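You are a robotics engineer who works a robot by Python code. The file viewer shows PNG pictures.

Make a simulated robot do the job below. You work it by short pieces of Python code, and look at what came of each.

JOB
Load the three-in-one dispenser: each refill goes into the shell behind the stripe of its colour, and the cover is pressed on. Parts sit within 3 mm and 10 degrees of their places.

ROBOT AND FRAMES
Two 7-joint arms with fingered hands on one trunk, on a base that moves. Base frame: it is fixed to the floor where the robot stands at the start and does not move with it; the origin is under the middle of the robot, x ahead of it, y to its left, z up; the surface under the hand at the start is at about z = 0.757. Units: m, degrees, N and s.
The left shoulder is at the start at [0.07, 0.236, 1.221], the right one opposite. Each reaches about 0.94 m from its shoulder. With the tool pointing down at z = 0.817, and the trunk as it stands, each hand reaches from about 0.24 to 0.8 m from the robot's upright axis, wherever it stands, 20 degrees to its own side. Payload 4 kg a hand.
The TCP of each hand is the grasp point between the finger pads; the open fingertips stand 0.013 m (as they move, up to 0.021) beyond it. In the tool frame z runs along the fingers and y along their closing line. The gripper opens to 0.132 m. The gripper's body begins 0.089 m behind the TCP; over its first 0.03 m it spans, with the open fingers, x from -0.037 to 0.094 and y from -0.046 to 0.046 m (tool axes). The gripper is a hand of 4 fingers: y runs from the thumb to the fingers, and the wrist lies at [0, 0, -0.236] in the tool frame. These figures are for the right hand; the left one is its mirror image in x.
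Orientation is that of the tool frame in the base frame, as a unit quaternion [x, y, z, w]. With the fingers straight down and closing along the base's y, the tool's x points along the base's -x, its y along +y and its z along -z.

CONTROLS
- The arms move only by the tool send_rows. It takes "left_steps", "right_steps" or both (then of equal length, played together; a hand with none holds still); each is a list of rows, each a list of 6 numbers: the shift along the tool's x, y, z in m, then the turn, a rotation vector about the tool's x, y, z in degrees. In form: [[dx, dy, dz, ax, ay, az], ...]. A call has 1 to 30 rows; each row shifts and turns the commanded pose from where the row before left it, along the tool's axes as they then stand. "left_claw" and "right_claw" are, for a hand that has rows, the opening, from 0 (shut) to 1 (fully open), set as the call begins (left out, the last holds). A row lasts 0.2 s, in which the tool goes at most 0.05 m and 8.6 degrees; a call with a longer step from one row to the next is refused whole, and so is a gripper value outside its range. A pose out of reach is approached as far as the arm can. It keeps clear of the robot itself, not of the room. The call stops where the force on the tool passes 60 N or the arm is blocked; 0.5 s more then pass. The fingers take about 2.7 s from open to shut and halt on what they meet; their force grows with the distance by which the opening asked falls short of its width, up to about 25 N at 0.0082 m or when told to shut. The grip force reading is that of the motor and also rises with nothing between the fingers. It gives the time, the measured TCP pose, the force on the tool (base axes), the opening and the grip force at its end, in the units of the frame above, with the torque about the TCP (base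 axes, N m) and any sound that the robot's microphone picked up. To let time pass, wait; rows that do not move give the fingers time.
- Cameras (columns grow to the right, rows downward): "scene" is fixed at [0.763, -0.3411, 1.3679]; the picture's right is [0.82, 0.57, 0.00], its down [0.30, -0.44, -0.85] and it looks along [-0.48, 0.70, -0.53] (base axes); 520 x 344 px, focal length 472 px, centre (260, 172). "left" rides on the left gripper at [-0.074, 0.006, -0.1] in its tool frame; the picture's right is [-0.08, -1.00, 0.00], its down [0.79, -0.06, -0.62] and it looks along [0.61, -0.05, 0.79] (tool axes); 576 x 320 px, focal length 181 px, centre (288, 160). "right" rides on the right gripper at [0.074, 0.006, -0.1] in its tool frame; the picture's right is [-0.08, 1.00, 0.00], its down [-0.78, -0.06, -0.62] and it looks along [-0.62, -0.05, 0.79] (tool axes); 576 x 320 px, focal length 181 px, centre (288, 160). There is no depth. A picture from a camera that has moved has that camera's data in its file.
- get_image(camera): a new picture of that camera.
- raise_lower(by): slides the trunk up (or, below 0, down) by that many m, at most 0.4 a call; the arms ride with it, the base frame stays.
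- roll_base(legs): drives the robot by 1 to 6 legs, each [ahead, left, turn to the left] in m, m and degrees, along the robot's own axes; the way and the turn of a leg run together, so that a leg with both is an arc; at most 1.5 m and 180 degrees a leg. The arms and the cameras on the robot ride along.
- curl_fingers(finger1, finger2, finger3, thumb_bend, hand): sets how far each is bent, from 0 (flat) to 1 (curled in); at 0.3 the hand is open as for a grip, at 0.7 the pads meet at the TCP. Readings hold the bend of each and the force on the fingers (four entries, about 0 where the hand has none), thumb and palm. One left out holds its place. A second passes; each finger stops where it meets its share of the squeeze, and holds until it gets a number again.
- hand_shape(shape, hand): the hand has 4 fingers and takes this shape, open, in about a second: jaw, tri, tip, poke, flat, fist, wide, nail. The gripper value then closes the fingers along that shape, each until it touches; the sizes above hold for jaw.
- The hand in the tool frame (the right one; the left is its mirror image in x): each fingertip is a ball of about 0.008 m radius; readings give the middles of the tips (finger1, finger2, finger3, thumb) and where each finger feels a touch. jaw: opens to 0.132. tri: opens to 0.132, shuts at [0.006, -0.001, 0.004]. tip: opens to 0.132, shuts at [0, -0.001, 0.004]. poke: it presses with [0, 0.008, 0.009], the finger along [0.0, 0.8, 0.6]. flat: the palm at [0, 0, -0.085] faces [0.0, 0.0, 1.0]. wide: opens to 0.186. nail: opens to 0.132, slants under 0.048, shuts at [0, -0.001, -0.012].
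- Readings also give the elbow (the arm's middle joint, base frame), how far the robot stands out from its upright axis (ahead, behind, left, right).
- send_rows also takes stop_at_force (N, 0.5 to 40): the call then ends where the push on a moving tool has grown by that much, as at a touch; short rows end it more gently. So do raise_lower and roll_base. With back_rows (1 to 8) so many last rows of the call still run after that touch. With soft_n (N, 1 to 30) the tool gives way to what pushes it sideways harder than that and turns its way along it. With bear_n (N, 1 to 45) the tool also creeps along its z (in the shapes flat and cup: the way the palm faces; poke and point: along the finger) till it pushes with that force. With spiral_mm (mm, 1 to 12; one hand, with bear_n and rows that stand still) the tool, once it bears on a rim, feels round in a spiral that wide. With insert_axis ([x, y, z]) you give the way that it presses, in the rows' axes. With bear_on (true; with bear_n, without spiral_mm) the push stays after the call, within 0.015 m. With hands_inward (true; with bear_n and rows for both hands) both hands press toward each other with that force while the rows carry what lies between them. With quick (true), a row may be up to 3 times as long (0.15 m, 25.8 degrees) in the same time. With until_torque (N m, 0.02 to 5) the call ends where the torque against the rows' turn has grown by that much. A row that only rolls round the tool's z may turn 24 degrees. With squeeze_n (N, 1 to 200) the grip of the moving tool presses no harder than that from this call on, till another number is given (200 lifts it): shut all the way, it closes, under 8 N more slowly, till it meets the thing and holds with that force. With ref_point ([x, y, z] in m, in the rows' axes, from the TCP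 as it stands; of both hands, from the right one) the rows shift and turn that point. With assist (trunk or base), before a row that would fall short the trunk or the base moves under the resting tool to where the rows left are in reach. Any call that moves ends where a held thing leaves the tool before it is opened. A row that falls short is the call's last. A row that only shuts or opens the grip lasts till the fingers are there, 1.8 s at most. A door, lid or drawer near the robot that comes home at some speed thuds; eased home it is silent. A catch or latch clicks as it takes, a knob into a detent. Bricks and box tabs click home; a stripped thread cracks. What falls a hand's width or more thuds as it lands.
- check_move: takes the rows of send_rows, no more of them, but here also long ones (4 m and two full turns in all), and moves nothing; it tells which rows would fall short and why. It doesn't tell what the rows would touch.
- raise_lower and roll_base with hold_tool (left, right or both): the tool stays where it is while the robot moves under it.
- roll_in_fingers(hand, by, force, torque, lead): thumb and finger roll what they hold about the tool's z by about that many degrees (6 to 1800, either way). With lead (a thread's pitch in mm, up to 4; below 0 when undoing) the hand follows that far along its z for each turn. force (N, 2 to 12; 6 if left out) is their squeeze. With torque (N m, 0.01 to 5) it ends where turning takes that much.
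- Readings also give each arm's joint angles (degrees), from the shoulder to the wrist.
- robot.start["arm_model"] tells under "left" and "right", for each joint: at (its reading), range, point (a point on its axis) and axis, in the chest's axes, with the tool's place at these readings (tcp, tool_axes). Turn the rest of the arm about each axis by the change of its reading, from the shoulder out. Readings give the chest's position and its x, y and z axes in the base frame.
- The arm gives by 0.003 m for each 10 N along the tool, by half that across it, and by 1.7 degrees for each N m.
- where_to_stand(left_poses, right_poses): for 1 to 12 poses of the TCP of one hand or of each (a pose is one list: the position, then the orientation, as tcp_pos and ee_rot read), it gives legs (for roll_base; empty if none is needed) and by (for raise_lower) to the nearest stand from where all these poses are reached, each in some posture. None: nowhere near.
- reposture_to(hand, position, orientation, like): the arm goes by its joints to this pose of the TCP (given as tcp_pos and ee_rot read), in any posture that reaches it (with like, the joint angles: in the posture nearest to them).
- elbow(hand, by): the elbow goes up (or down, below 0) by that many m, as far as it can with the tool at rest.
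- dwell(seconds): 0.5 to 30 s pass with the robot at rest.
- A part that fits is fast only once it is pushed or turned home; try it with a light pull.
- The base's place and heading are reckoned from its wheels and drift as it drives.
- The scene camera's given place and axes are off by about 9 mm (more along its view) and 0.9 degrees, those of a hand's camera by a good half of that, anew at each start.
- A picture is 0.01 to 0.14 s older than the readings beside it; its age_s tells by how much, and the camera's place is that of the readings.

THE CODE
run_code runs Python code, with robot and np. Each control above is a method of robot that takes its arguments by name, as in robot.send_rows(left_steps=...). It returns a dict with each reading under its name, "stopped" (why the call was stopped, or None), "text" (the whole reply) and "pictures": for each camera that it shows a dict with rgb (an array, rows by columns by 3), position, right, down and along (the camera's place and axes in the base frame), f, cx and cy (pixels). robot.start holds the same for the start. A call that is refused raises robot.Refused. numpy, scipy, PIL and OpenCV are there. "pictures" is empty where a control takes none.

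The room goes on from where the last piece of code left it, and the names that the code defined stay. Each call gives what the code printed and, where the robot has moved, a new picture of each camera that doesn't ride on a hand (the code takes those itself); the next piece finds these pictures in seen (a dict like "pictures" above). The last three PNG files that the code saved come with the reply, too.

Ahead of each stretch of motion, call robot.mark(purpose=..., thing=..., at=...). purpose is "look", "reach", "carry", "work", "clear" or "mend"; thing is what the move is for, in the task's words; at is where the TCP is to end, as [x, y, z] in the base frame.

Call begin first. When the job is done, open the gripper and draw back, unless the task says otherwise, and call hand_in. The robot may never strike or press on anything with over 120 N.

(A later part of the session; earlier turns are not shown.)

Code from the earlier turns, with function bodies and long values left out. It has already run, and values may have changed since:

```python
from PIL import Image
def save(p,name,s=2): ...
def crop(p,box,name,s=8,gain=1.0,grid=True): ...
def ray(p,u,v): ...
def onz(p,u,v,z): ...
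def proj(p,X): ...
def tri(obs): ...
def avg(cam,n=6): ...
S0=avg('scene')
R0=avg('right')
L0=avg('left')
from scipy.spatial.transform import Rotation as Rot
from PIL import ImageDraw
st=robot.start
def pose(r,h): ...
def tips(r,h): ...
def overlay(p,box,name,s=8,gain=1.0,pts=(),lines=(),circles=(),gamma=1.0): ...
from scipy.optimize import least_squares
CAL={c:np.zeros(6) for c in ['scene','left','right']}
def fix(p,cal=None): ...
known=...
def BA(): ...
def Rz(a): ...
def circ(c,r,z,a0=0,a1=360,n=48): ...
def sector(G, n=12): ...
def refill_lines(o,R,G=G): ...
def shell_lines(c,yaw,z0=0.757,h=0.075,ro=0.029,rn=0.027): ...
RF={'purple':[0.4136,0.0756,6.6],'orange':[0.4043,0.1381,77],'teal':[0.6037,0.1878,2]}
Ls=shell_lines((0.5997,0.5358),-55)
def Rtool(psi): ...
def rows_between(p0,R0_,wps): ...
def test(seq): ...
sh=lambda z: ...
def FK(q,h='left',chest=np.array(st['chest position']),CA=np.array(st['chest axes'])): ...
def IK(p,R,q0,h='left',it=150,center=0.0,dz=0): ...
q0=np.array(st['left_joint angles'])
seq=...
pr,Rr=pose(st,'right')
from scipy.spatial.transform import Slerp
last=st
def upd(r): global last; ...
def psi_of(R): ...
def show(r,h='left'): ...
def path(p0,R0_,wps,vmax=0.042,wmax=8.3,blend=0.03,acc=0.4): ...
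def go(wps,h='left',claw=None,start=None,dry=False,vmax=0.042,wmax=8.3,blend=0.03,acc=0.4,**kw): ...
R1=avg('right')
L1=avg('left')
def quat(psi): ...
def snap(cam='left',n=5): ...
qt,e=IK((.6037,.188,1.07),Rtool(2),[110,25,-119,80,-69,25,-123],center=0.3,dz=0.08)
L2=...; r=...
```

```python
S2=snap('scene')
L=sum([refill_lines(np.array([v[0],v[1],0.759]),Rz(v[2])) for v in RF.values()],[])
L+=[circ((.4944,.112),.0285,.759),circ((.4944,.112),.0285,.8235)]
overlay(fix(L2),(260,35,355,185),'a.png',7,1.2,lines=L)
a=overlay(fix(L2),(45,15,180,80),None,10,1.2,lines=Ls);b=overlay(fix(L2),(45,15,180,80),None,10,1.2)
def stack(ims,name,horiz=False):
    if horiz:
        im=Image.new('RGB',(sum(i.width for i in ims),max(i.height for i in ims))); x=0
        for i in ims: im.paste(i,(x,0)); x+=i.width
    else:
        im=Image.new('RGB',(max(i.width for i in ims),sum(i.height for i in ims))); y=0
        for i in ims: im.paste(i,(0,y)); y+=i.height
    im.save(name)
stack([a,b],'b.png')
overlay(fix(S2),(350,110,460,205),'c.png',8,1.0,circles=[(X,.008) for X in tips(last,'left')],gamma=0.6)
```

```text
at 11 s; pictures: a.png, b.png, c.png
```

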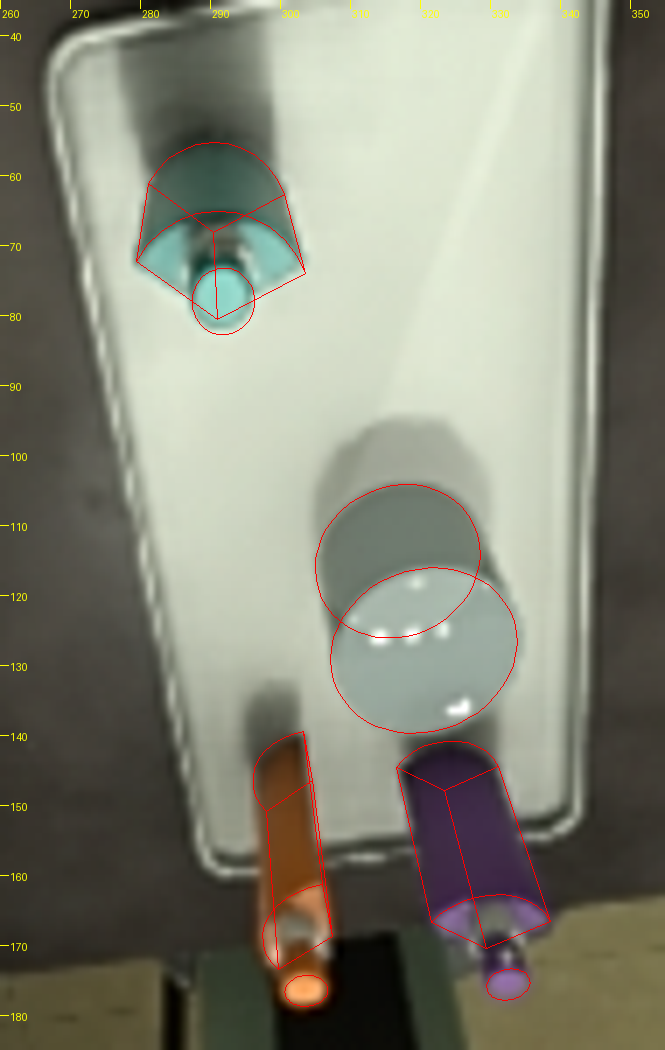

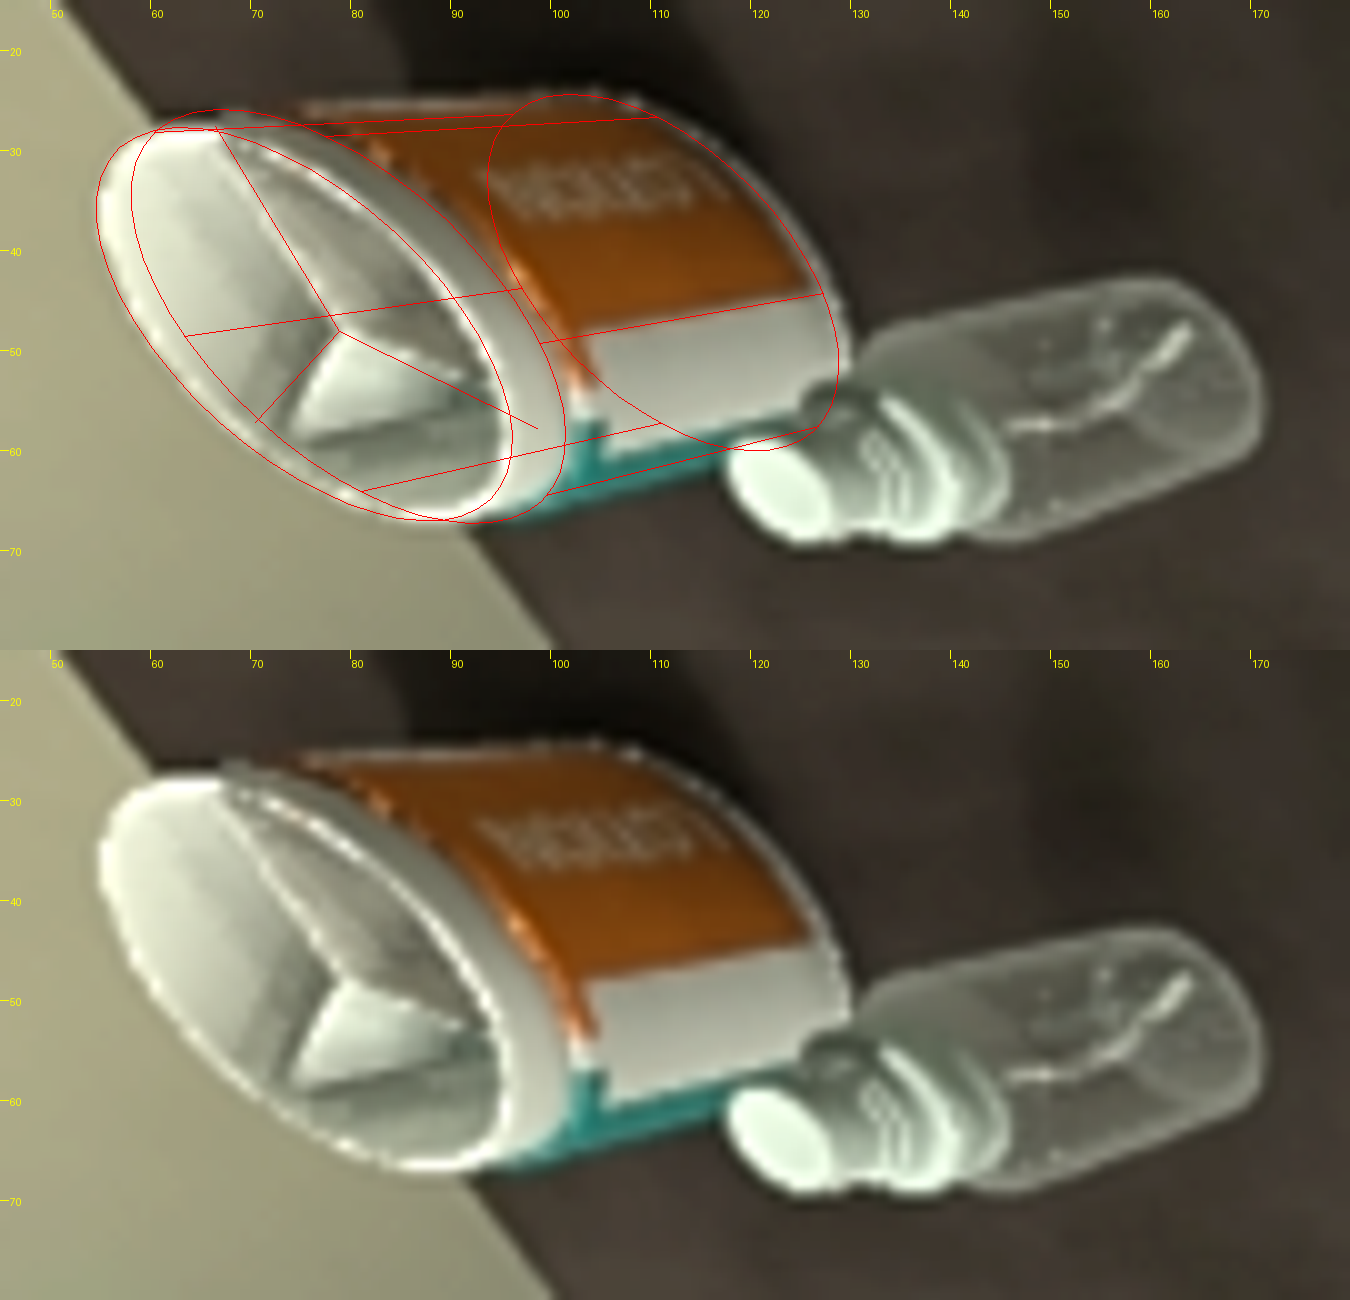

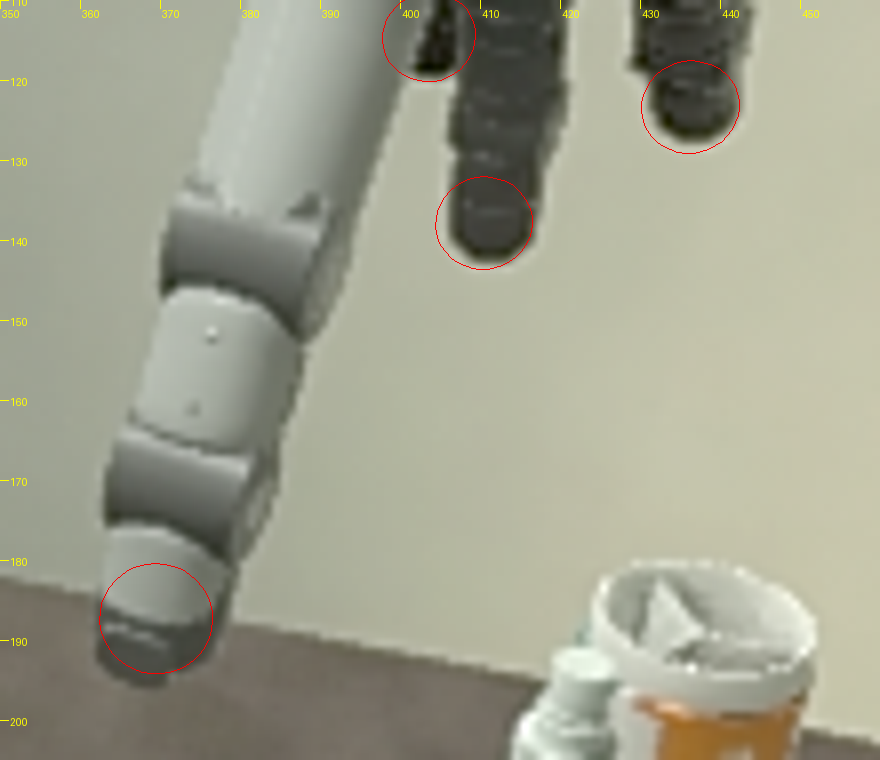

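```python
r=go([((0.6040,0.1877,0.905),2)],claw=0.27,vmax=0.022)
print(r['left_fingertips'])
L3=snap(); S3=snap('scene'); save(L3,'a.png')
Lt=refill_lines(np.array([0.6037,0.1878,0.759]),Rz(2))
a=overlay(fix(L3),(235,65,350,185),None,7,1.2,lines=Lt,circles=[(X,.008) for X in tips(last,'left')]);b=overlay(fix(L3),(235,65,350,185),None,7,1.2)
stack([a,b],'b.png',True)
overlay(fix(S3),(335,200,425,340),'c.png',7,1.0,circles=[(X,.008) for X in tips(last,'left')],gamma=0.6)
```

```text
t 13.7 stopped None | tcp [0.6041 0.1862 0.9056] psi 1.8 z [ 0.006   0.0001 -1.    ] | F [-0.5, -0.1, 0.2] T [0.0, -0.02, -0.03] | w 0.036 gf 0.1 q [101.5, 23.1, -126.5, 80.9, -59.6, 14.8, -119.6]
[[-0.0227, 0.1024, -0.0121], [-0.0004, 0.0219, 0.0036], [0.0234, 0.1024, -0.0124], [-0.0001, -0.0285, 0.0034]]
at 14 s; pictures: scene, a.png, b.png, c.png
```

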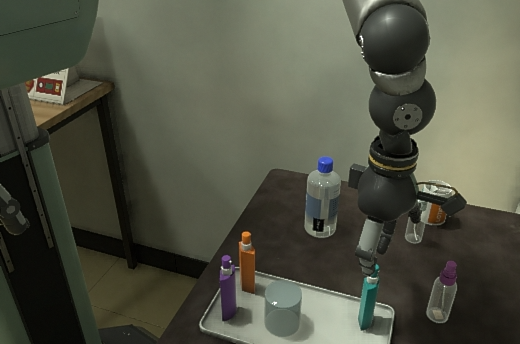

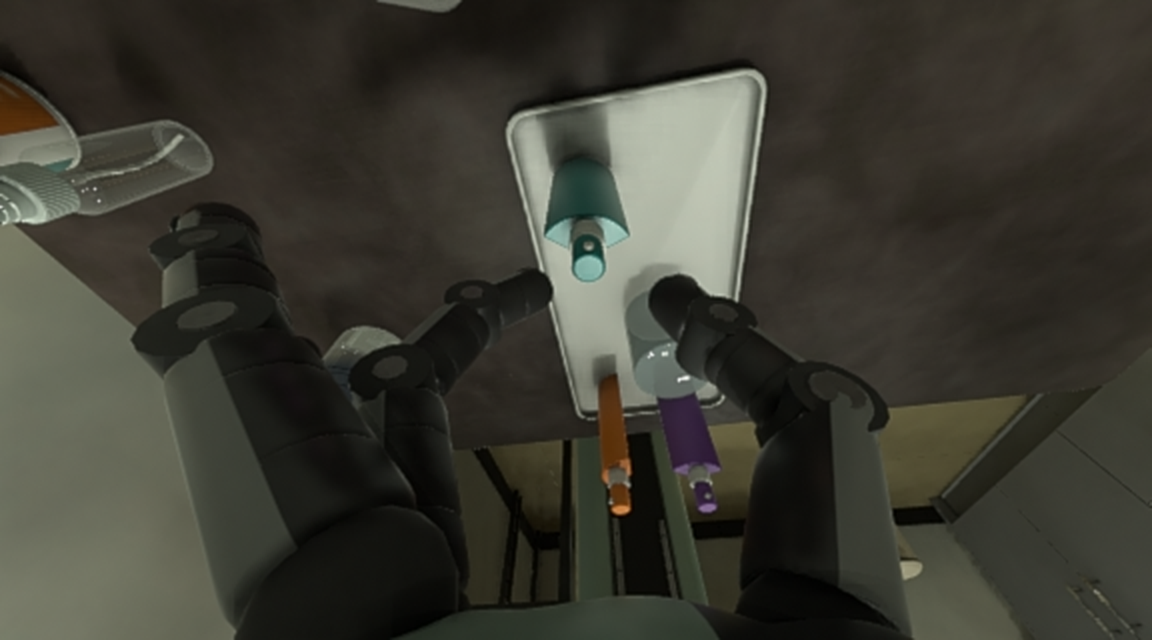

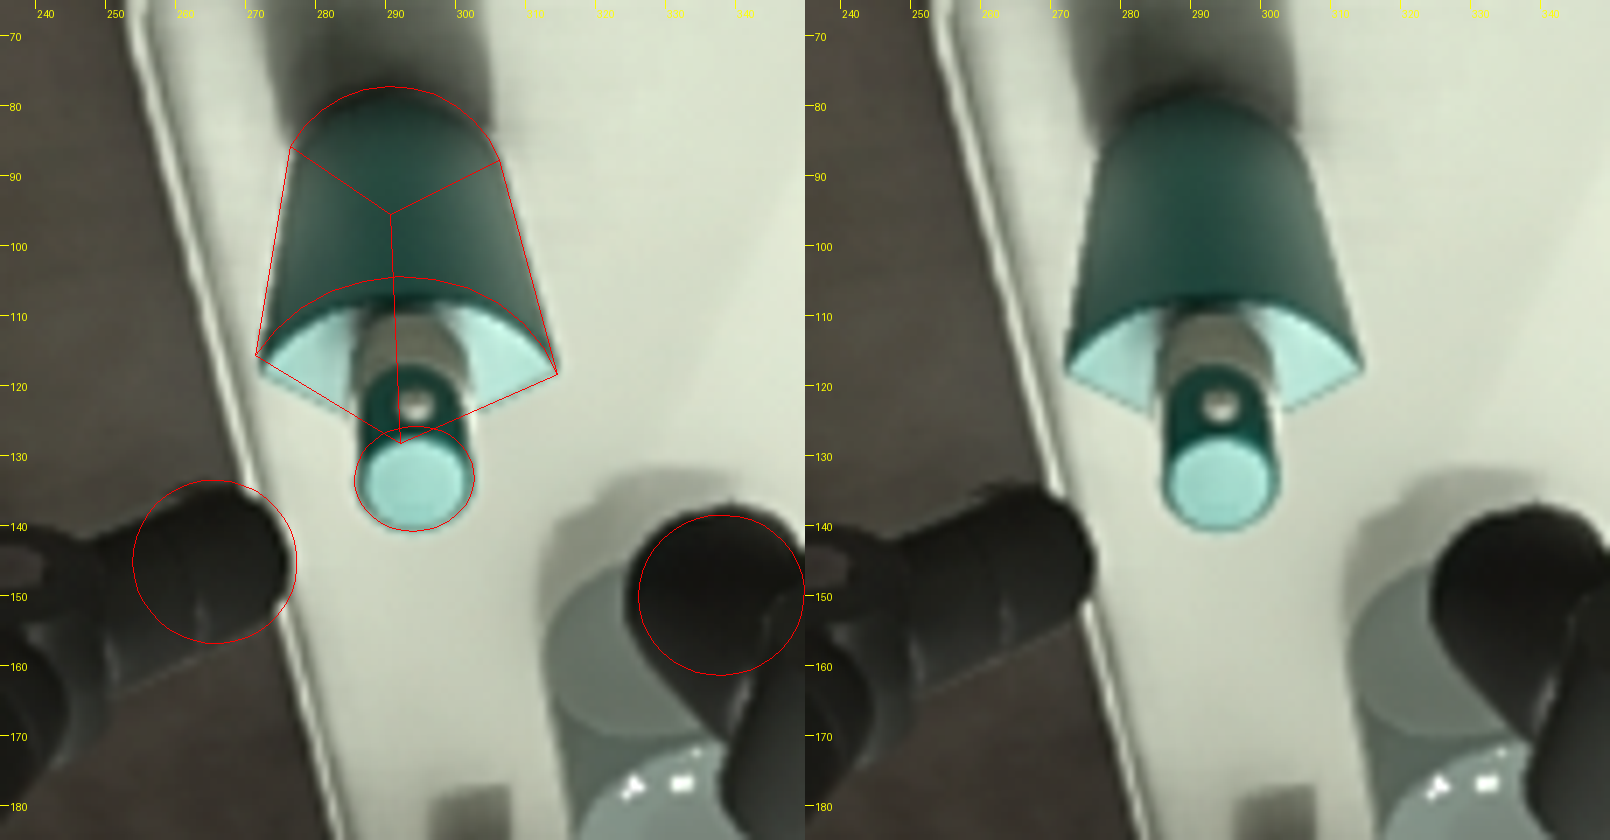

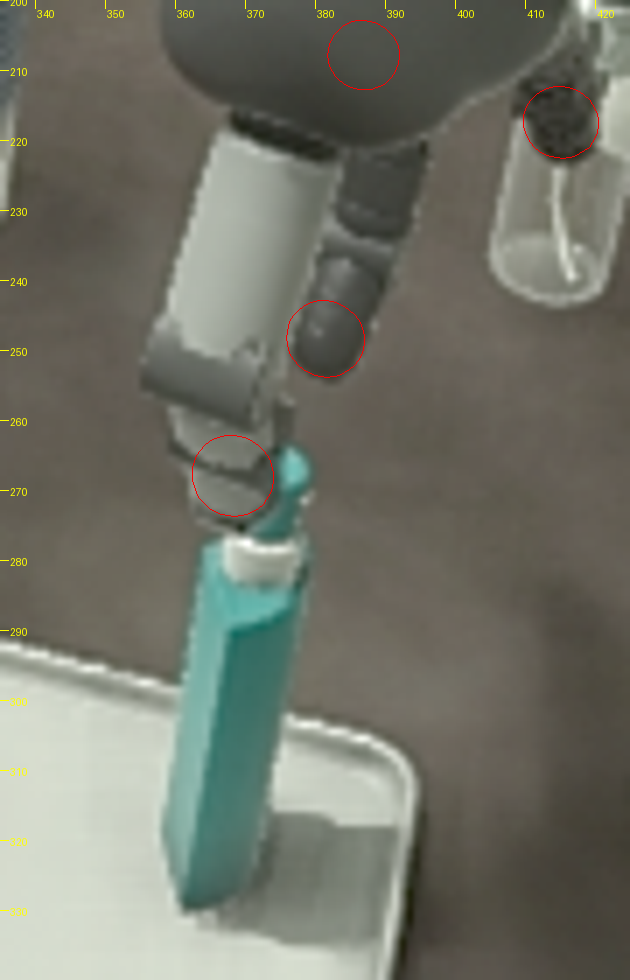

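```python
from scipy import ndimage as ndi
def prep(p):
    if 'lin' not in p:
        a=p['rgb'].astype(float)/255; p['lin']=np.stack([ndi.spline_filter(a[...,k],3) for k in range(3)])
    return p['lin']
def find_edges(p,uv,n,rad=2.0,thr=0.02):
    A=prep(p); t=np.arange(-rad-0.75,rad+0.751,0.25); tg=np.stack([-n[:,1],n[:,0]],1); prof=0
    for o in (-0.7,0,0.7):
        Q=uv[:,None,:]+t[None,:,None]*n[:,None,:]+o*tg[:,None,:]
        prof=prof+np.stack([ndi.map_coordinates(A[k],[Q[...,1]-.5,Q[...,0]-.5],order=3,prefilter=False,mode='nearest') for k in range(3)],-1)/3
    g=np.linalg.norm(prof[:,4:]-prof[:,:-4],axis=-1); tt=t[2:-2]
    pk=(g[:,1:-1]>=g[:,:-2])&(g[:,1:-1]>=g[:,2:]); sc=g[:,1:-1]*pk*np.exp(-0.5*(tt[1:-1]/(rad*0.8))**2)
    i=sc.argmax(1)+1; ar=np.arange(len(i)); g0,g1,g2=g[ar,i-1],g[ar,i],g[ar,i+1]
    off=tt[i]+0.25*0.5*(g0-g2)/np.minimum(g0-2*g1+g2,-1e-9)
    ok=(sc.max(1)>0)&(g1>thr)&(uv[:,0]>3)&(uv[:,1]>3)&(uv[:,0]<A.shape[2]-3)&(uv[:,1]<A.shape[1]-3)
    return off,ok,g1
def seg(a,b,n,m=0.1):
    t=np.linspace(m,1-m,n)[:,None]; a=np.array(a,float);b=np.array(b,float); d=b-a
    return a+t*d,np.tile(d/np.linalg.norm(d),(n,1))
def arc(c,r,z,ang):
    return np.stack([c[0]+r*np.cos(ang),c[1]+r*np.sin(ang),z+0*ang],1),np.stack([-np.sin(ang),np.cos(ang),0*ang],1)
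def sil(c,r,C,z0,z1,n):
    d=C[:2]-np.array(c[:2]); D=np.linalg.norm(d); a=np.arctan2(d[1],d[0]); b=np.arccos(min(1,r/D))
    return [seg([c[0]+r*np.cos(a+s*b),c[1]+r*np.sin(a+s*b),z0],[c[0]+r*np.cos(a+s*b),c[1]+r*np.sin(a+s*b),z1],n) for s in (-1,1)]
# refill frame: origin on head axis at the head's top face, x outward, z up
def rgeo(g):
    s=g['arc']-g['cx']; R=(s*s+g['cy']**2)/(2*s); return R,g['arc']-R,np.arcsin(min(1,g['cy']/R))
def refill_edges(g,C):
    R,c,a=rgeo(g); zt=-g['dt']; zb=-g['db']; E=[]
    A=[-g['ap'],0];C1=[g['cx'],g['cy']];C2=[g['cx'],-g['cy']]
    E.append(('toparc',*arc((c,0),R,zt,np.linspace(-a,a,22)*0.92)))
    for Q in (C1,C2):
        E.append(('topline',*seg([*A,zt],[*Q,zt],9,0.12))); E.append(('vert',*seg([*Q,zb+0.004],[*Q,zt],14,0.06)))
        E.append(('botline',*seg([*A,zb],[*Q,zb],7,0.15)))
    E.append(('apex',*seg([*A,zb+0.004],[*A,zt],10)))
    E.append(('botarc',*arc((c,0),R,zb,np.linspace(-a,a,16)*0.85)))
    E.append(('head',*arc((0,0),g['rh'],0,np.linspace(0,2*np.pi,20,endpoint=False))))
    for e in sil((0,0),g['rh'],C,-0.016,-0.002,4): E.append(('headsil',*e))
    for e in sil((c,0),R,C,zb+0.004,zt,12): E.append(('arcsil',*e))
    return E
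def refill_inside(g,X,m=0.0):
    R,c,a=rgeo(g); x,y,z=X[...,0],np.abs(X[...,1]),X[...,2]
    nx,ny=-g['cy'],g['cx']+g['ap']; nn=np.hypot(nx,ny)
    body=((x-c)**2+y**2<(R+m)**2)&(((x+g['ap'])*nx+y*ny)/nn<m)&(z<-g['dt']+m)&(z>-g['db']-m)
    rr=np.hypot(x,y); return body,((rr<g['rh']+m)&(z<m)&(z>-g['dt']))|((rr<0.0085+m)&(z<-g['dt']+0.011+m)&(z>-g['dt']))
def refill_vis(g,C,name,X):
    d=C-X; d/=np.linalg.norm(d,axis=1)[:,None]; Q=X[:,None]+d[:,None]*np.arange(0.002,0.13,0.001)[None,:,None]
    b,_=refill_inside(g,Q,-0.0002); _,h=refill_inside(g,Q,0.0012 if not name.startswith('head') else -0.0002)
    v=~(b|h).any(1)
    if name=='arcsil':
        R,c,a=rgeo(g); v&=np.abs(np.arctan2(X[:,1],X[:,0]-c))<a*0.9
    return v
def hand_block(p,X,m=0.002):
    """True where the left hand's pinch fingers hide X (rough capsules)"""
    if p['cam']!='left' or 'tips' not in p: return np.zeros(len(X),bool)
    tp,R=p['tool']; C=(fix(p)['position']-tp)@R; Xl=(X-tp)@R; out=np.zeros(len(X),bool)
    for i,t in enumerate(p['tips']):
        sg=-1 if i==3 else 1; k=np.array([t[0],sg*max(0.05,abs(t[1])*0.8),-0.035 if abs(t[1])<.06 else -0.05])
        for s_ in np.linspace(0,1,8):
            B=t+(k-t)*s_; rad=(0.0095 if i==3 else 0.008)+0.004*s_+m
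            d=Xl-C; Ld=np.linalg.norm(d,axis=1); d=d/Ld[:,None]; u=np.clip((B-C)@d.T,0,Ld+0.004)
            out|=np.linalg.norm(C+d*u[:,None]-B,axis=1)<rad
    return out
class Fit:
    def __init__(s): s.v={}; s.prior={}; s.items=[]; s.extra=[]
    def par(s,k,val,sig): s.v[k]=np.atleast_1d(np.array(val,float)); s.prior[k]=(s.v[k].copy(),np.broadcast_to(np.array(sig,float),s.v[k].shape).copy())
    def cam(s,p,v=None):
        v=v or s.v; c=v['cal_'+p['cam']].copy() if 'cal_'+p['cam'] in v else CAL[p['cam']].copy()
        if 'img_'+p['id'] in v: c=c+v['img_'+p['id']]
        return fix(p,{p['cam']:c})
    def measure(s,rad):
        s.M=[]
        for p,obj in s.items:
            q=s.cam(p); X,Tn,vis,sg=obj(s.v,q,True); vis=vis&~hand_block(p,X)
            uv=proj(q,X); t=proj(q,X+Tn*1e-4)-uv; t/=np.linalg.norm(t,axis=1)[:,None]+1e-12; n=np.stack([-t[:,1],t[:,0]],1)
            off,ok,g1=find_edges(p,uv,n,rad); ok&=vis
            dens=np.r_[1,np.clip(np.linalg.norm(np.diff(uv,axis=0),axis=1)/2.0,0.05,1)]
            s.M.append((p,obj,ok,(uv+off[:,None]*n)[ok],n[ok],(np.sqrt(dens)*np.clip(g1/0.08,0.2,1)/(sg*(1.5 if p['cam']=='right' else 1)))[ok]))
    def solve(s,free=None,rads=(2.5,1.5,1.2),verbose=True):
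        keys=[k for k in (free or s.v)]
        sig=np.concatenate([s.prior[k][1] for k in keys]); mu=np.concatenate([s.prior[k][0] for k in keys]); idx=np.cumsum([0]+[len(s.v[k]) for k in keys])
        def unpack(x):
            v=dict(s.v); y=mu+x*sig
            for i,k in enumerate(keys): v[k]=y[idx[i]:idx[i+1]]
            return v
        def res(x):
            v=unpack(x); r=[x]; cams={}
            for p,obj,ok,uv,n,w in s.M:
                if p['id'] not in cams: cams[p['id']]=s.cam(p,v)
                q=cams[p['id']]; e=((proj(q,obj(v,q,False)[ok])-uv)*n).sum(1)*w
                r.append(np.sign(e)*np.sqrt(2.25*np.log1p(e*e/2.25)))
            for f in s.extra: r.append(f(v))
            return np.concatenate(r)
        for rad in rads:
            s.measure(rad); x0=(np.concatenate([s.v[k] for k in keys])-mu)/sig
            o=least_squares(res,x0,max_nfev=8,diff_step=None); s.v=unpack(o.x)
        sd=np.sqrt(np.diag(np.linalg.inv(o.jac.T@o.jac)))*sig; s.sd={k:sd[idx[i]:idx[i+1]] for i,k in enumerate(keys)}
        if verbose:
            for k in keys:
                if not k.startswith('img_'): print(k,s.v[k],'+-',s.sd[k])
    def draw(s,p,box=None,sc=7,gain=1.2,gamma=1.0,objs=None):
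        q=s.cam(p); Ms=[m for m in s.M if m[0] is p and (objs is None or m[1] in objs)]
        if box is None:
            U=np.vstack([m[3] for m in Ms]); box=tuple(int(x) for x in (*(U.min(0)-8),*(U.max(0)+8)))
        im=overlay(q,box,None,sc,gain,gamma=gamma); d=ImageDraw.Draw(im); o=np.array(box[:2])
        for p_,obj,ok,uv,n,w in Ms:
            for a in (uv-o)*sc: d.ellipse([a[0]-1.5,a[1]-1.5,a[0]+1.5,a[1]+1.5],fill=(0,255,255))
            for a in (proj(q,obj(s.v,q,False)[ok])-o)*sc: d.ellipse([a[0]-1.5,a[1]-1.5,a[0]+1.5,a[1]+1.5],fill=(255,0,0))
        return im
GK=['ap','cx','cy','arc','dt','db','rh']
def refill_obj(posef,skip=(),block=None):
    def obj(v,q,full):
        g=dict(zip(GK,v['G'])); o,R=posef(v); C=(q['position']-o)@R; E=refill_edges(g,C)
        X=np.vstack([e[1] for e in E]); Xw=o+X@R.T
        if not full: return Xw
        vis=np.concatenate([refill_vis(g,C,e[0],e[1])&(e[0] not in skip) for e in E])
        if block: vis&=~block(q,Xw)
        sg=np.concatenate([np.full(len(e[1]),0.7 if e[0].startswith('bot') else 0.3) for e in E])
        return Xw,np.vstack([e[2] for e in E])@R.T,vis,sg
    return obj
def tray_pose(k): return lambda v:(np.array([*v[k][:2],v['ztop'][0]]),Rz(v[k][2]))
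def cover_obj(posef,skipbot=False):
    def obj(v,q,full):
        r,h=v['GC']; o,R=posef(v); C=(q['position']-o)@R; an=np.linspace(0,2*np.pi,40,endpoint=False)
        E=[arc((0,0),r,0,an),arc((0,0),r,-h,an)]+sil((0,0),r,C,-h,0,8); Xw=o+np.vstack([e[0] for e in E])@R.T
        if not full: return Xw
        vis=np.ones(len(Xw),bool); near=(np.cos(an)*C[0]+np.sin(an)*C[1])>r; vis[40:80]=near&(not skipbot)
        return Xw,np.vstack([e[1] for e in E])@R.T,vis,np.full(len(Xw),0.35)
    return obj
for n_,p in dict(S0=S0,R0=R0,L0=L0,L1=L1,L2=L2,L3=L3,R1=R1).items(): p['id']=n_
F=Fit()
F.par('G',[.0115,0,.0198,.0112,.029,.122,.0064],[.002]*7); F.par('ztop',[0.8818],[.003]); F.par('GC',[.0285,.064],.003); F.par('cover',[.4944,.112,.8235],.004)
for k,v in RF.items(): F.par(k,v,[.004,.004,8])
for c in CAL: F.par('cal_'+c,CAL[c],[.002]*3+[np.radians(.3)]*3)
for p in (L0,L1,L2,L3): F.par('img_'+p['id'],np.zeros(6),[.0003]*3+[np.radians(.08)]*3)
OB={k:refill_obj(tray_pose(k)) for k in RF}; OB['cover']=cover_obj(lambda v:(v['cover'],np.eye(3)))
for p,ks in [(S0,OB),(R0,OB),(L0,['orange']),(L1,['orange']),(L2,OB),(L3,['teal','orange','purple'])]:
    for k in ks: F.items.append((p,OB[k]))
known2=known+[(S2,tips_,u,v,.7) for tips_,u,v in [(L2['tool'][0]+L2['tool'][1]@L2['tips'][1],411.3,137.2),(L2['tool'][0]+L2['tool'][1]@L2['tips'][0],436.4,122.0)]]
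S2['id']='S2'
F.extra.append(lambda v:np.concatenate([(proj(F.cam(p,v),X)-[u,v_])/s_ for p,X,u,v_,s_ in known2]))
import time; t0=time.time(); F.solve(); print(time.time()-t0)
stack([F.draw(L3,objs=[OB['teal']],sc=9),F.draw(L2,objs=[OB['teal']],sc=14),F.draw(L0,sc=7)],'a.png',True); F.draw(S0,sc=8).save('b.png')
```

```text
G [ 0.012  -0.0001  0.0198  0.0105  0.0294  0.1205  0.0065] +- [0.0001 0.0001 0.0001 0.0001 0.0001 0.0004 0.    ]
ztop [0.881] +- [0.0005]
GC [0.0287 0.0653] +- [0.0001 0.0003]
cover [0.4947 0.1108 0.8254] +- [0.0004 0.0005 0.0006]
purple [0.4128 0.0753 5.9738] +- [0.0005 0.0005 0.3636]
orange [ 0.4036  0.1385 75.2298] +- [0.0004 0.0004 0.2891]
teal [0.6035 0.1879 6.0363] +- [0.0004 0.0005 0.29  ]
cal_scene [ 0.0053 -0.0022  0.0016  0.0049 -0.0081 -0.0054] +- [0.001  0.001  0.001  0.0014 0.0014 0.001 ]
cal_left [-0.0044  0.0004  0.0008 -0.0092 -0.0033  0.0054] +- [0.0005 0.0004 0.0005 0.0011 0.0013 0.0011]
cal_right [-0.0025  0.0024  0.0055 -0.0003 -0.0018  0.0024] +- [0.0006 0.0006 0.0005 0.0017 0.0017 0.0018]
18.921484231948853
at 14 s; pictures: a.png, b.png
```

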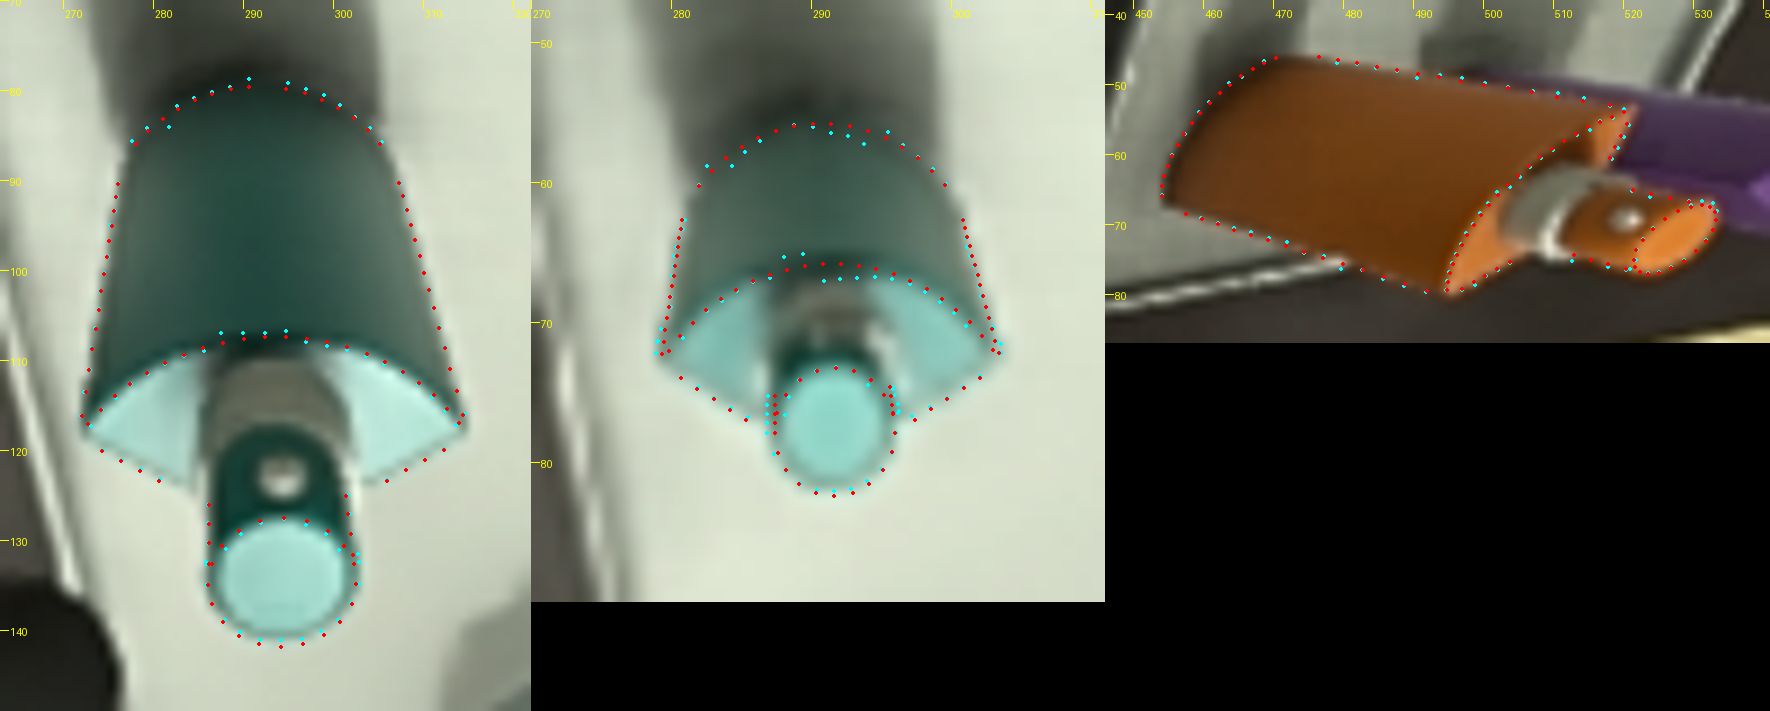

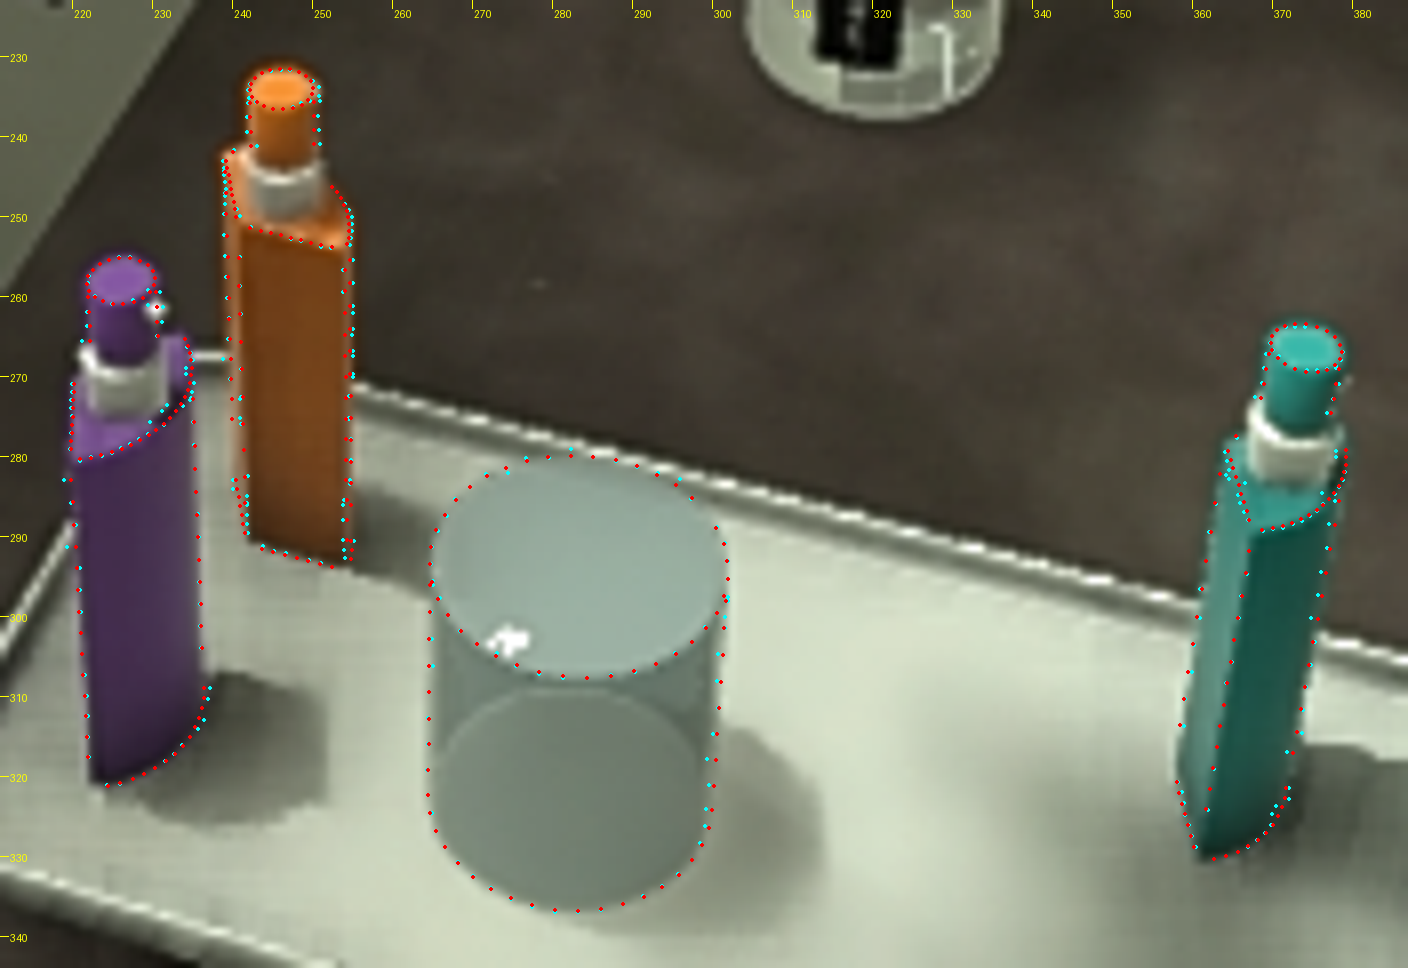

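```python
for c in CAL: CAL[c]=F.v['cal_'+c].copy()
def grasp_pose(k,psi,z=0.8750):
    R=Rtool(psi); return np.array([*F.v[k][:2],z])+R[:,1]*0.0015
tg=grasp_pose('teal',6); print(tg)
r=go([(tg,6)],vmax=0.012)
print(r['left_fingertips'],r['left_finger forces'])
L4=snap(); L4['id']='L4'
Lt=lambda k:refill_lines(np.array([*F.v[k][:2],0.7605]),Rz(F.v[k][2]),dict(ap=.012,cx=0,cy=.0198,arc=.0105,hb=.0911,ht=.1205,rh=.0065))
overlay(fix(L4),(235,85,355,195),'a.png',8,1.2,lines=Lt('teal'),circles=[(X,.008) for X in tips(last,'left')])
tp,R=pose(last,'left'); print('head in tool',(np.array([*F.v['teal'][:2],0.871])-tp)@R)
```

```text
[0.6034 0.1894 0.875 ]
t 15.2 stopped None | tcp [0.6044 0.1916 0.8756] psi 6.2 z [-0.004  -0.0002 -1.    ] | F [-0.1, 0.2, -0.2] T [0.0, 0.05, -0.01] | w 0.0373 gf 0.1 q [96.0, 23.0, -124.4, 76.8, -59.8, 12.5, -118.4]
[[-0.0226, 0.1034, -0.0132], [0.0, 0.0261, 0.0044], [0.0232, 0.103, -0.0132], [0.0007, -0.0284, 0.0031]] [0.1, 0.0, 0.0, 0.0, 0.1, 0.0]
head in tool [ 0.0012 -0.0036  0.0046]
at 15 s; pictures: scene, a.png
```

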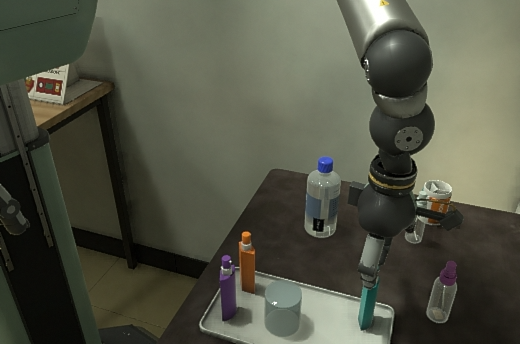

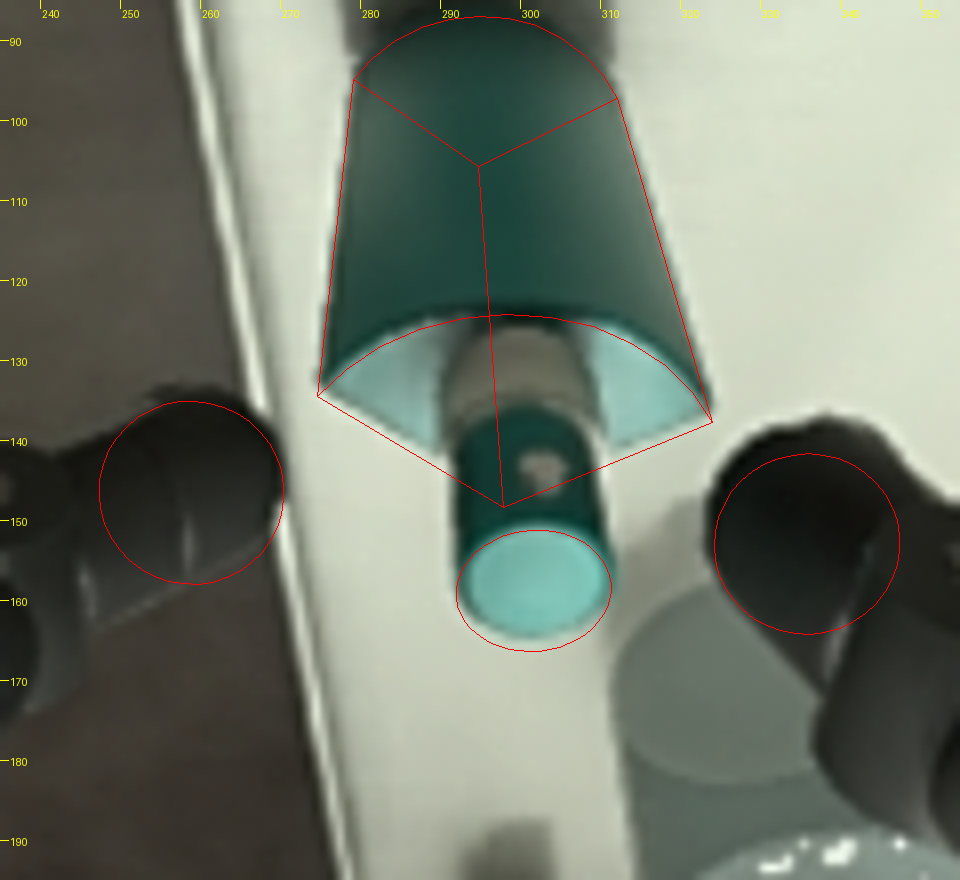

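```python
def compose(cmd,a,b):
    return cmd[0]+cmd[1]@(a[1].T@(b[0]-a[0])), cmd[1]@a[1].T@b[1]
cmd=(np.array([.6037,.188,1.07]),Rtool(2))
cmd=compose(cmd,L2['tool'],(np.array([0.6040,0.1877,0.905]),Rtool(2)))
cmd=compose(cmd,L3['tool'],(tg,Rtool(6))); print(cmd[0],psi_of(cmd[1]),cmd[1][:,2])
def mv(wps,**kw):
    global cmd
    r=go(wps,start=cmd,**kw)
    if kw.get('dry'): return r
    w=wps[-1]; cmd=(np.array(w[0],float),Rtool(w[1]) if np.isscalar(w[1]) else w[1])
    if r['stopped']: cmd=pose(r,'left')
    return r
def hold(n=1,**kw):
    r=upd(robot.send_rows(left_steps=[[0]*6]*n,**kw)); show(r); return r
tg2=cmd[0]+cmd[1]@np.array([0.0,-0.0028,0.0005])
r=mv([(tg2,6)],claw=0.16); print(r['left_fingertips'])
r=hold(1,left_claw=0.0,squeeze_n=14); print(r['left_fingertips'],r['left_finger forces']); print(r['text'])
L5=snap(); L5['id']='L5'
overlay(fix(L5),(235,75,355,195),'a.png',8,1.2,lines=Lt('teal'),circles=[(X,.008) for X in tips(last,'left')])
```

```text
[0.6041 0.1911 0.8756] 6.218364174404621 [-0.002 -0.002 -1.   ]
t 15.9 stopped None | tcp [0.6053 0.1884 0.8745] psi 6.2 z [-0.004  -0.0002 -1.    ] | F [0.8, -0.8, 0.9] T [0.01, -0.01, 0.01] | w 0.0265 gf 1.4 q [95.9, 22.5, -124.3, 76.4, -59.8, 12.5, -118.2]
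[[-0.0226, 0.1034, -0.0132], [-0.0002, 0.0185, 0.0051], [0.0232, 0.103, -0.0132], [-0.0004, -0.0228, 0.0028]]
t 17.4 stopped None | tcp [0.6051 0.1886 0.8743] psi 6.2 z [-0.004  -0.0002 -1.    ] | F [-0.4, 0.0, 0.1] T [-0.02, 0.01, -0.01] | w 0.0103 gf 13.7 q [95.8, 22.5, -124.3, 76.5, -59.8, 12.5, -118.2]
[[-0.0238, 0.0958, -0.0058], [0.0001, 0.0099, 0.0052], [0.0228, 0.0947, -0.0054], [0.0002, -0.0149, 0.0027]] [0.1, 11.7, 0.0, 0.0, 11.5, 0.0]
time_s: 17.4
left_tcp_pos: [0.6051, 0.1886, 0.8743]
left_ee_rot: [-0.054, 0.999, 0.0, -0.002]
left_force: [-0.4, 0.0, 0.1]
left_mean force: [-0.17, 0.09, 0.18]
left_wrist_torque: [-0.02, 0.01, -0.01]
left_gripper_width: 0.0103
left_finger_force: 13.7
left_shape: tip
left_bend: [0.1, 0.69, 0.1, 0.66]
left_finger forces: [0.1, 11.7, 0.0, 0.0, 11.5, 0.0]
left_fingertips: [[-0.0238, 0.0958, -0.0058], [0.0001, 0.0099, 0.0052], [0.0228, 0.0947, -0.0054], [0.0002, -0.0149, 0.0027]]
left_touch: [-, [0.001, 0.005, 0.0052], -, [0.0012, -0.0082, 0.0022]]
left_joint angles: [95.8, 22.5, -124.3, 76.5, -59.8, 12.5, -118.2]
left_elbow: [0.399, 0.3439, 1.3233]
right_tcp_pos: [0.3986, -0.2714, 1.1295]
right_ee_rot: [0.0, 1.0, 0.0, -0.001]
right_force: [0.6, -0.7, 0.3]
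right_mean force: [0.25, -0.01, 0.01]
right_wrist_torque: [-0.02, 0.0, -0.01]
right_gripper_width: 0.1319
right_finger_force: 0.0
right_shape: jaw
right_bend: [0.3, 0.3, 0.3, 0.3]
right_finger forces: [0.0, 0.0, 0.0, 0.0, 0.0, 0.0]
right_fingertips: [[0.0229, 0.0743, 0.0056], [-0.0005, 0.0735, 0.0057], [-0.0232, 0.0742, 0.0046], [0.0004, -0.0743, 0.0049]]
right_joint angles: [142.9, 53.9, -125.5, 131.9, -78.0, 27.7, 71.5]
right_elbow: [0.2202, -0.5012, 1.475]
left joints allow a turn about the tool's z of: [60.0, -300.0]
trunk travel left (down, up): [-0.785, 0.155]
robot x, y, heading: [-0.0006, 0.0026, 0.1]
stands out: [0.705, 0.288, 0.429, 0.58]
chest position: [0.0056, -0.0015, 1.305]
chest axes: [[1.0, 0.0, -0.0036], [0.0, 1.0, 0.0005], [0.0036, -0.0005, 1.0]]
at 17 s; pictures: scene, a.png
```

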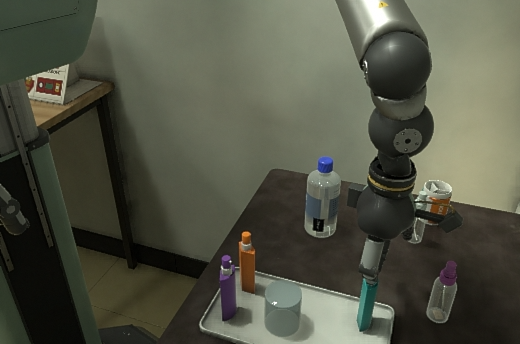

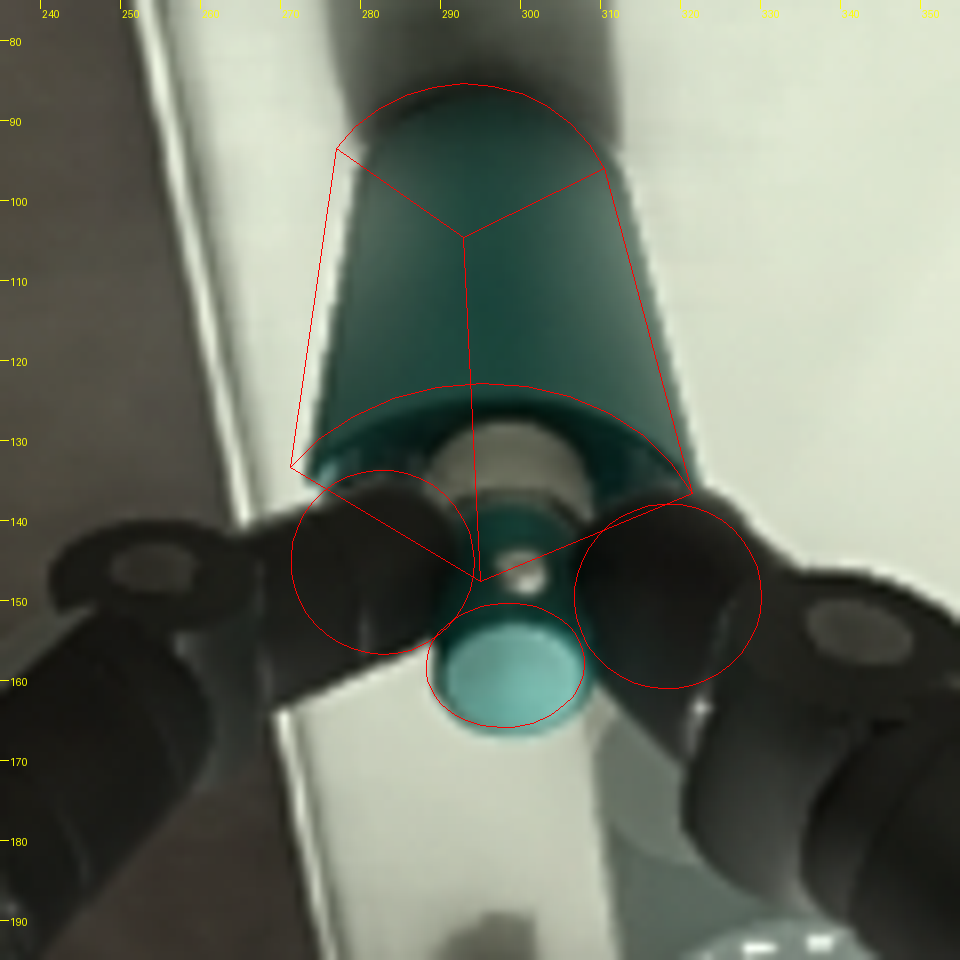

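```python
wp=[((0.6045,0.1885,0.93),6),((0.603,0.23,1.0),45),((0.596,0.35,1.012),115),((0.589,0.472,1.012),184)]
ps=mv(wp,dry=True,vmax=0.03)
print([ (round(p[1],3),round(p[2],3),round(psi_of(R))) for p,R in ps])
robot.mark(purpose='carry',thing='teal refill',at=[0.586,0.535,0.875])
r=mv(wp,vmax=0.03); print(r['left_fingertips'],r['left_finger forces'],r.get('left_touch'))
L6=snap(); L6['id']='L6'; S6=snap('scene'); S6['id']='S6'; save(L6,'a.png')
overlay(fix(L6),(235,45,385,185),'b.png',8,1.2)
overlay(fix(S6),(385,60,485,230),'c.png',6,1.2)
```

```text
25 rows; every row is in reach
left fingertips at the last pose, as now bent (base frame): [[0.572, 0.377, 1.018], [0.589, 0.462, 1.007], [0.618, 0.38, 1.018], [0.588, 0.487, 1.009]]
[(np.float64(0.188), np.float64(0.887), 6), (np.float64(0.189), np.float64(0.91), 6), (np.float64(0.193), np.float64(0.934), 9), (np.float64(0.2), np.float64(0.95), 17), (np.float64(0.209), np.float64(0.965), 25), (np.float64(0.218), np.float64(0.98), 34), (np.float64(0.227), np.float64(0.993), 42), (np.float64(0.239), np.float64(1.0), 50), (np.float64(0.253), np.float64(1.002), 59), (np.float64(0.267), np.float64(1.004), 67), (np.float64(0.281), np.float64(1.005), 75), (np.float64(0.296), np.float64(1.007), 83), (np.float64(0.31), np.float64(1.008), 92), (np.float64(0.324), np.float64(1.009), 100), (np.float64(0.338), np.float64(1.011), 108), (np.float64(0.352), np.float64(1.012), 116), (np.float64(0.367), np.float64(1.012), 125), (np.float64(0.381), np.float64(1.012), 133), (np.float64(0.396), np.float64(1.012), 141), (np.float64(0.411), np.float64(1.012), 149), (np.float64(0.425), np.float64(1.012), 158), (np.float64(0.44), np.float64(1.012), 166), (np.float64(0.454), np.float64(1.012), 174), (np.float64(0.466), np.float64(1.012), -179),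 (np.float64(0.472), np.float64(1.012), -176)]
t 23.5 stopped None | tcp [0.5871 0.472  1.0111] psi -176.0 z [ 0.  0. -1.] | F [0.6, -0.7, -0.3] T [-0.03, 0.03, -0.03] | w 0.0103 gf 14.0 q [110.0, 50.9, -122.7, 70.4, -78.1, 17.3, 21.8]
[[-0.0227, 0.0788, 0.0025], [0.0001, 0.0099, 0.0052], [0.0229, 0.0794, 0.0024], [0.0002, -0.0149, 0.0027]] [0.0, 11.7, 0.1, 0.0, 11.6, 0.0] [None, [0.0014, 0.0051, 0.0044], None, [0.0009, -0.0078, 0.0032]]
at 24 s; pictures: scene, a.png, b.png, c.png
```

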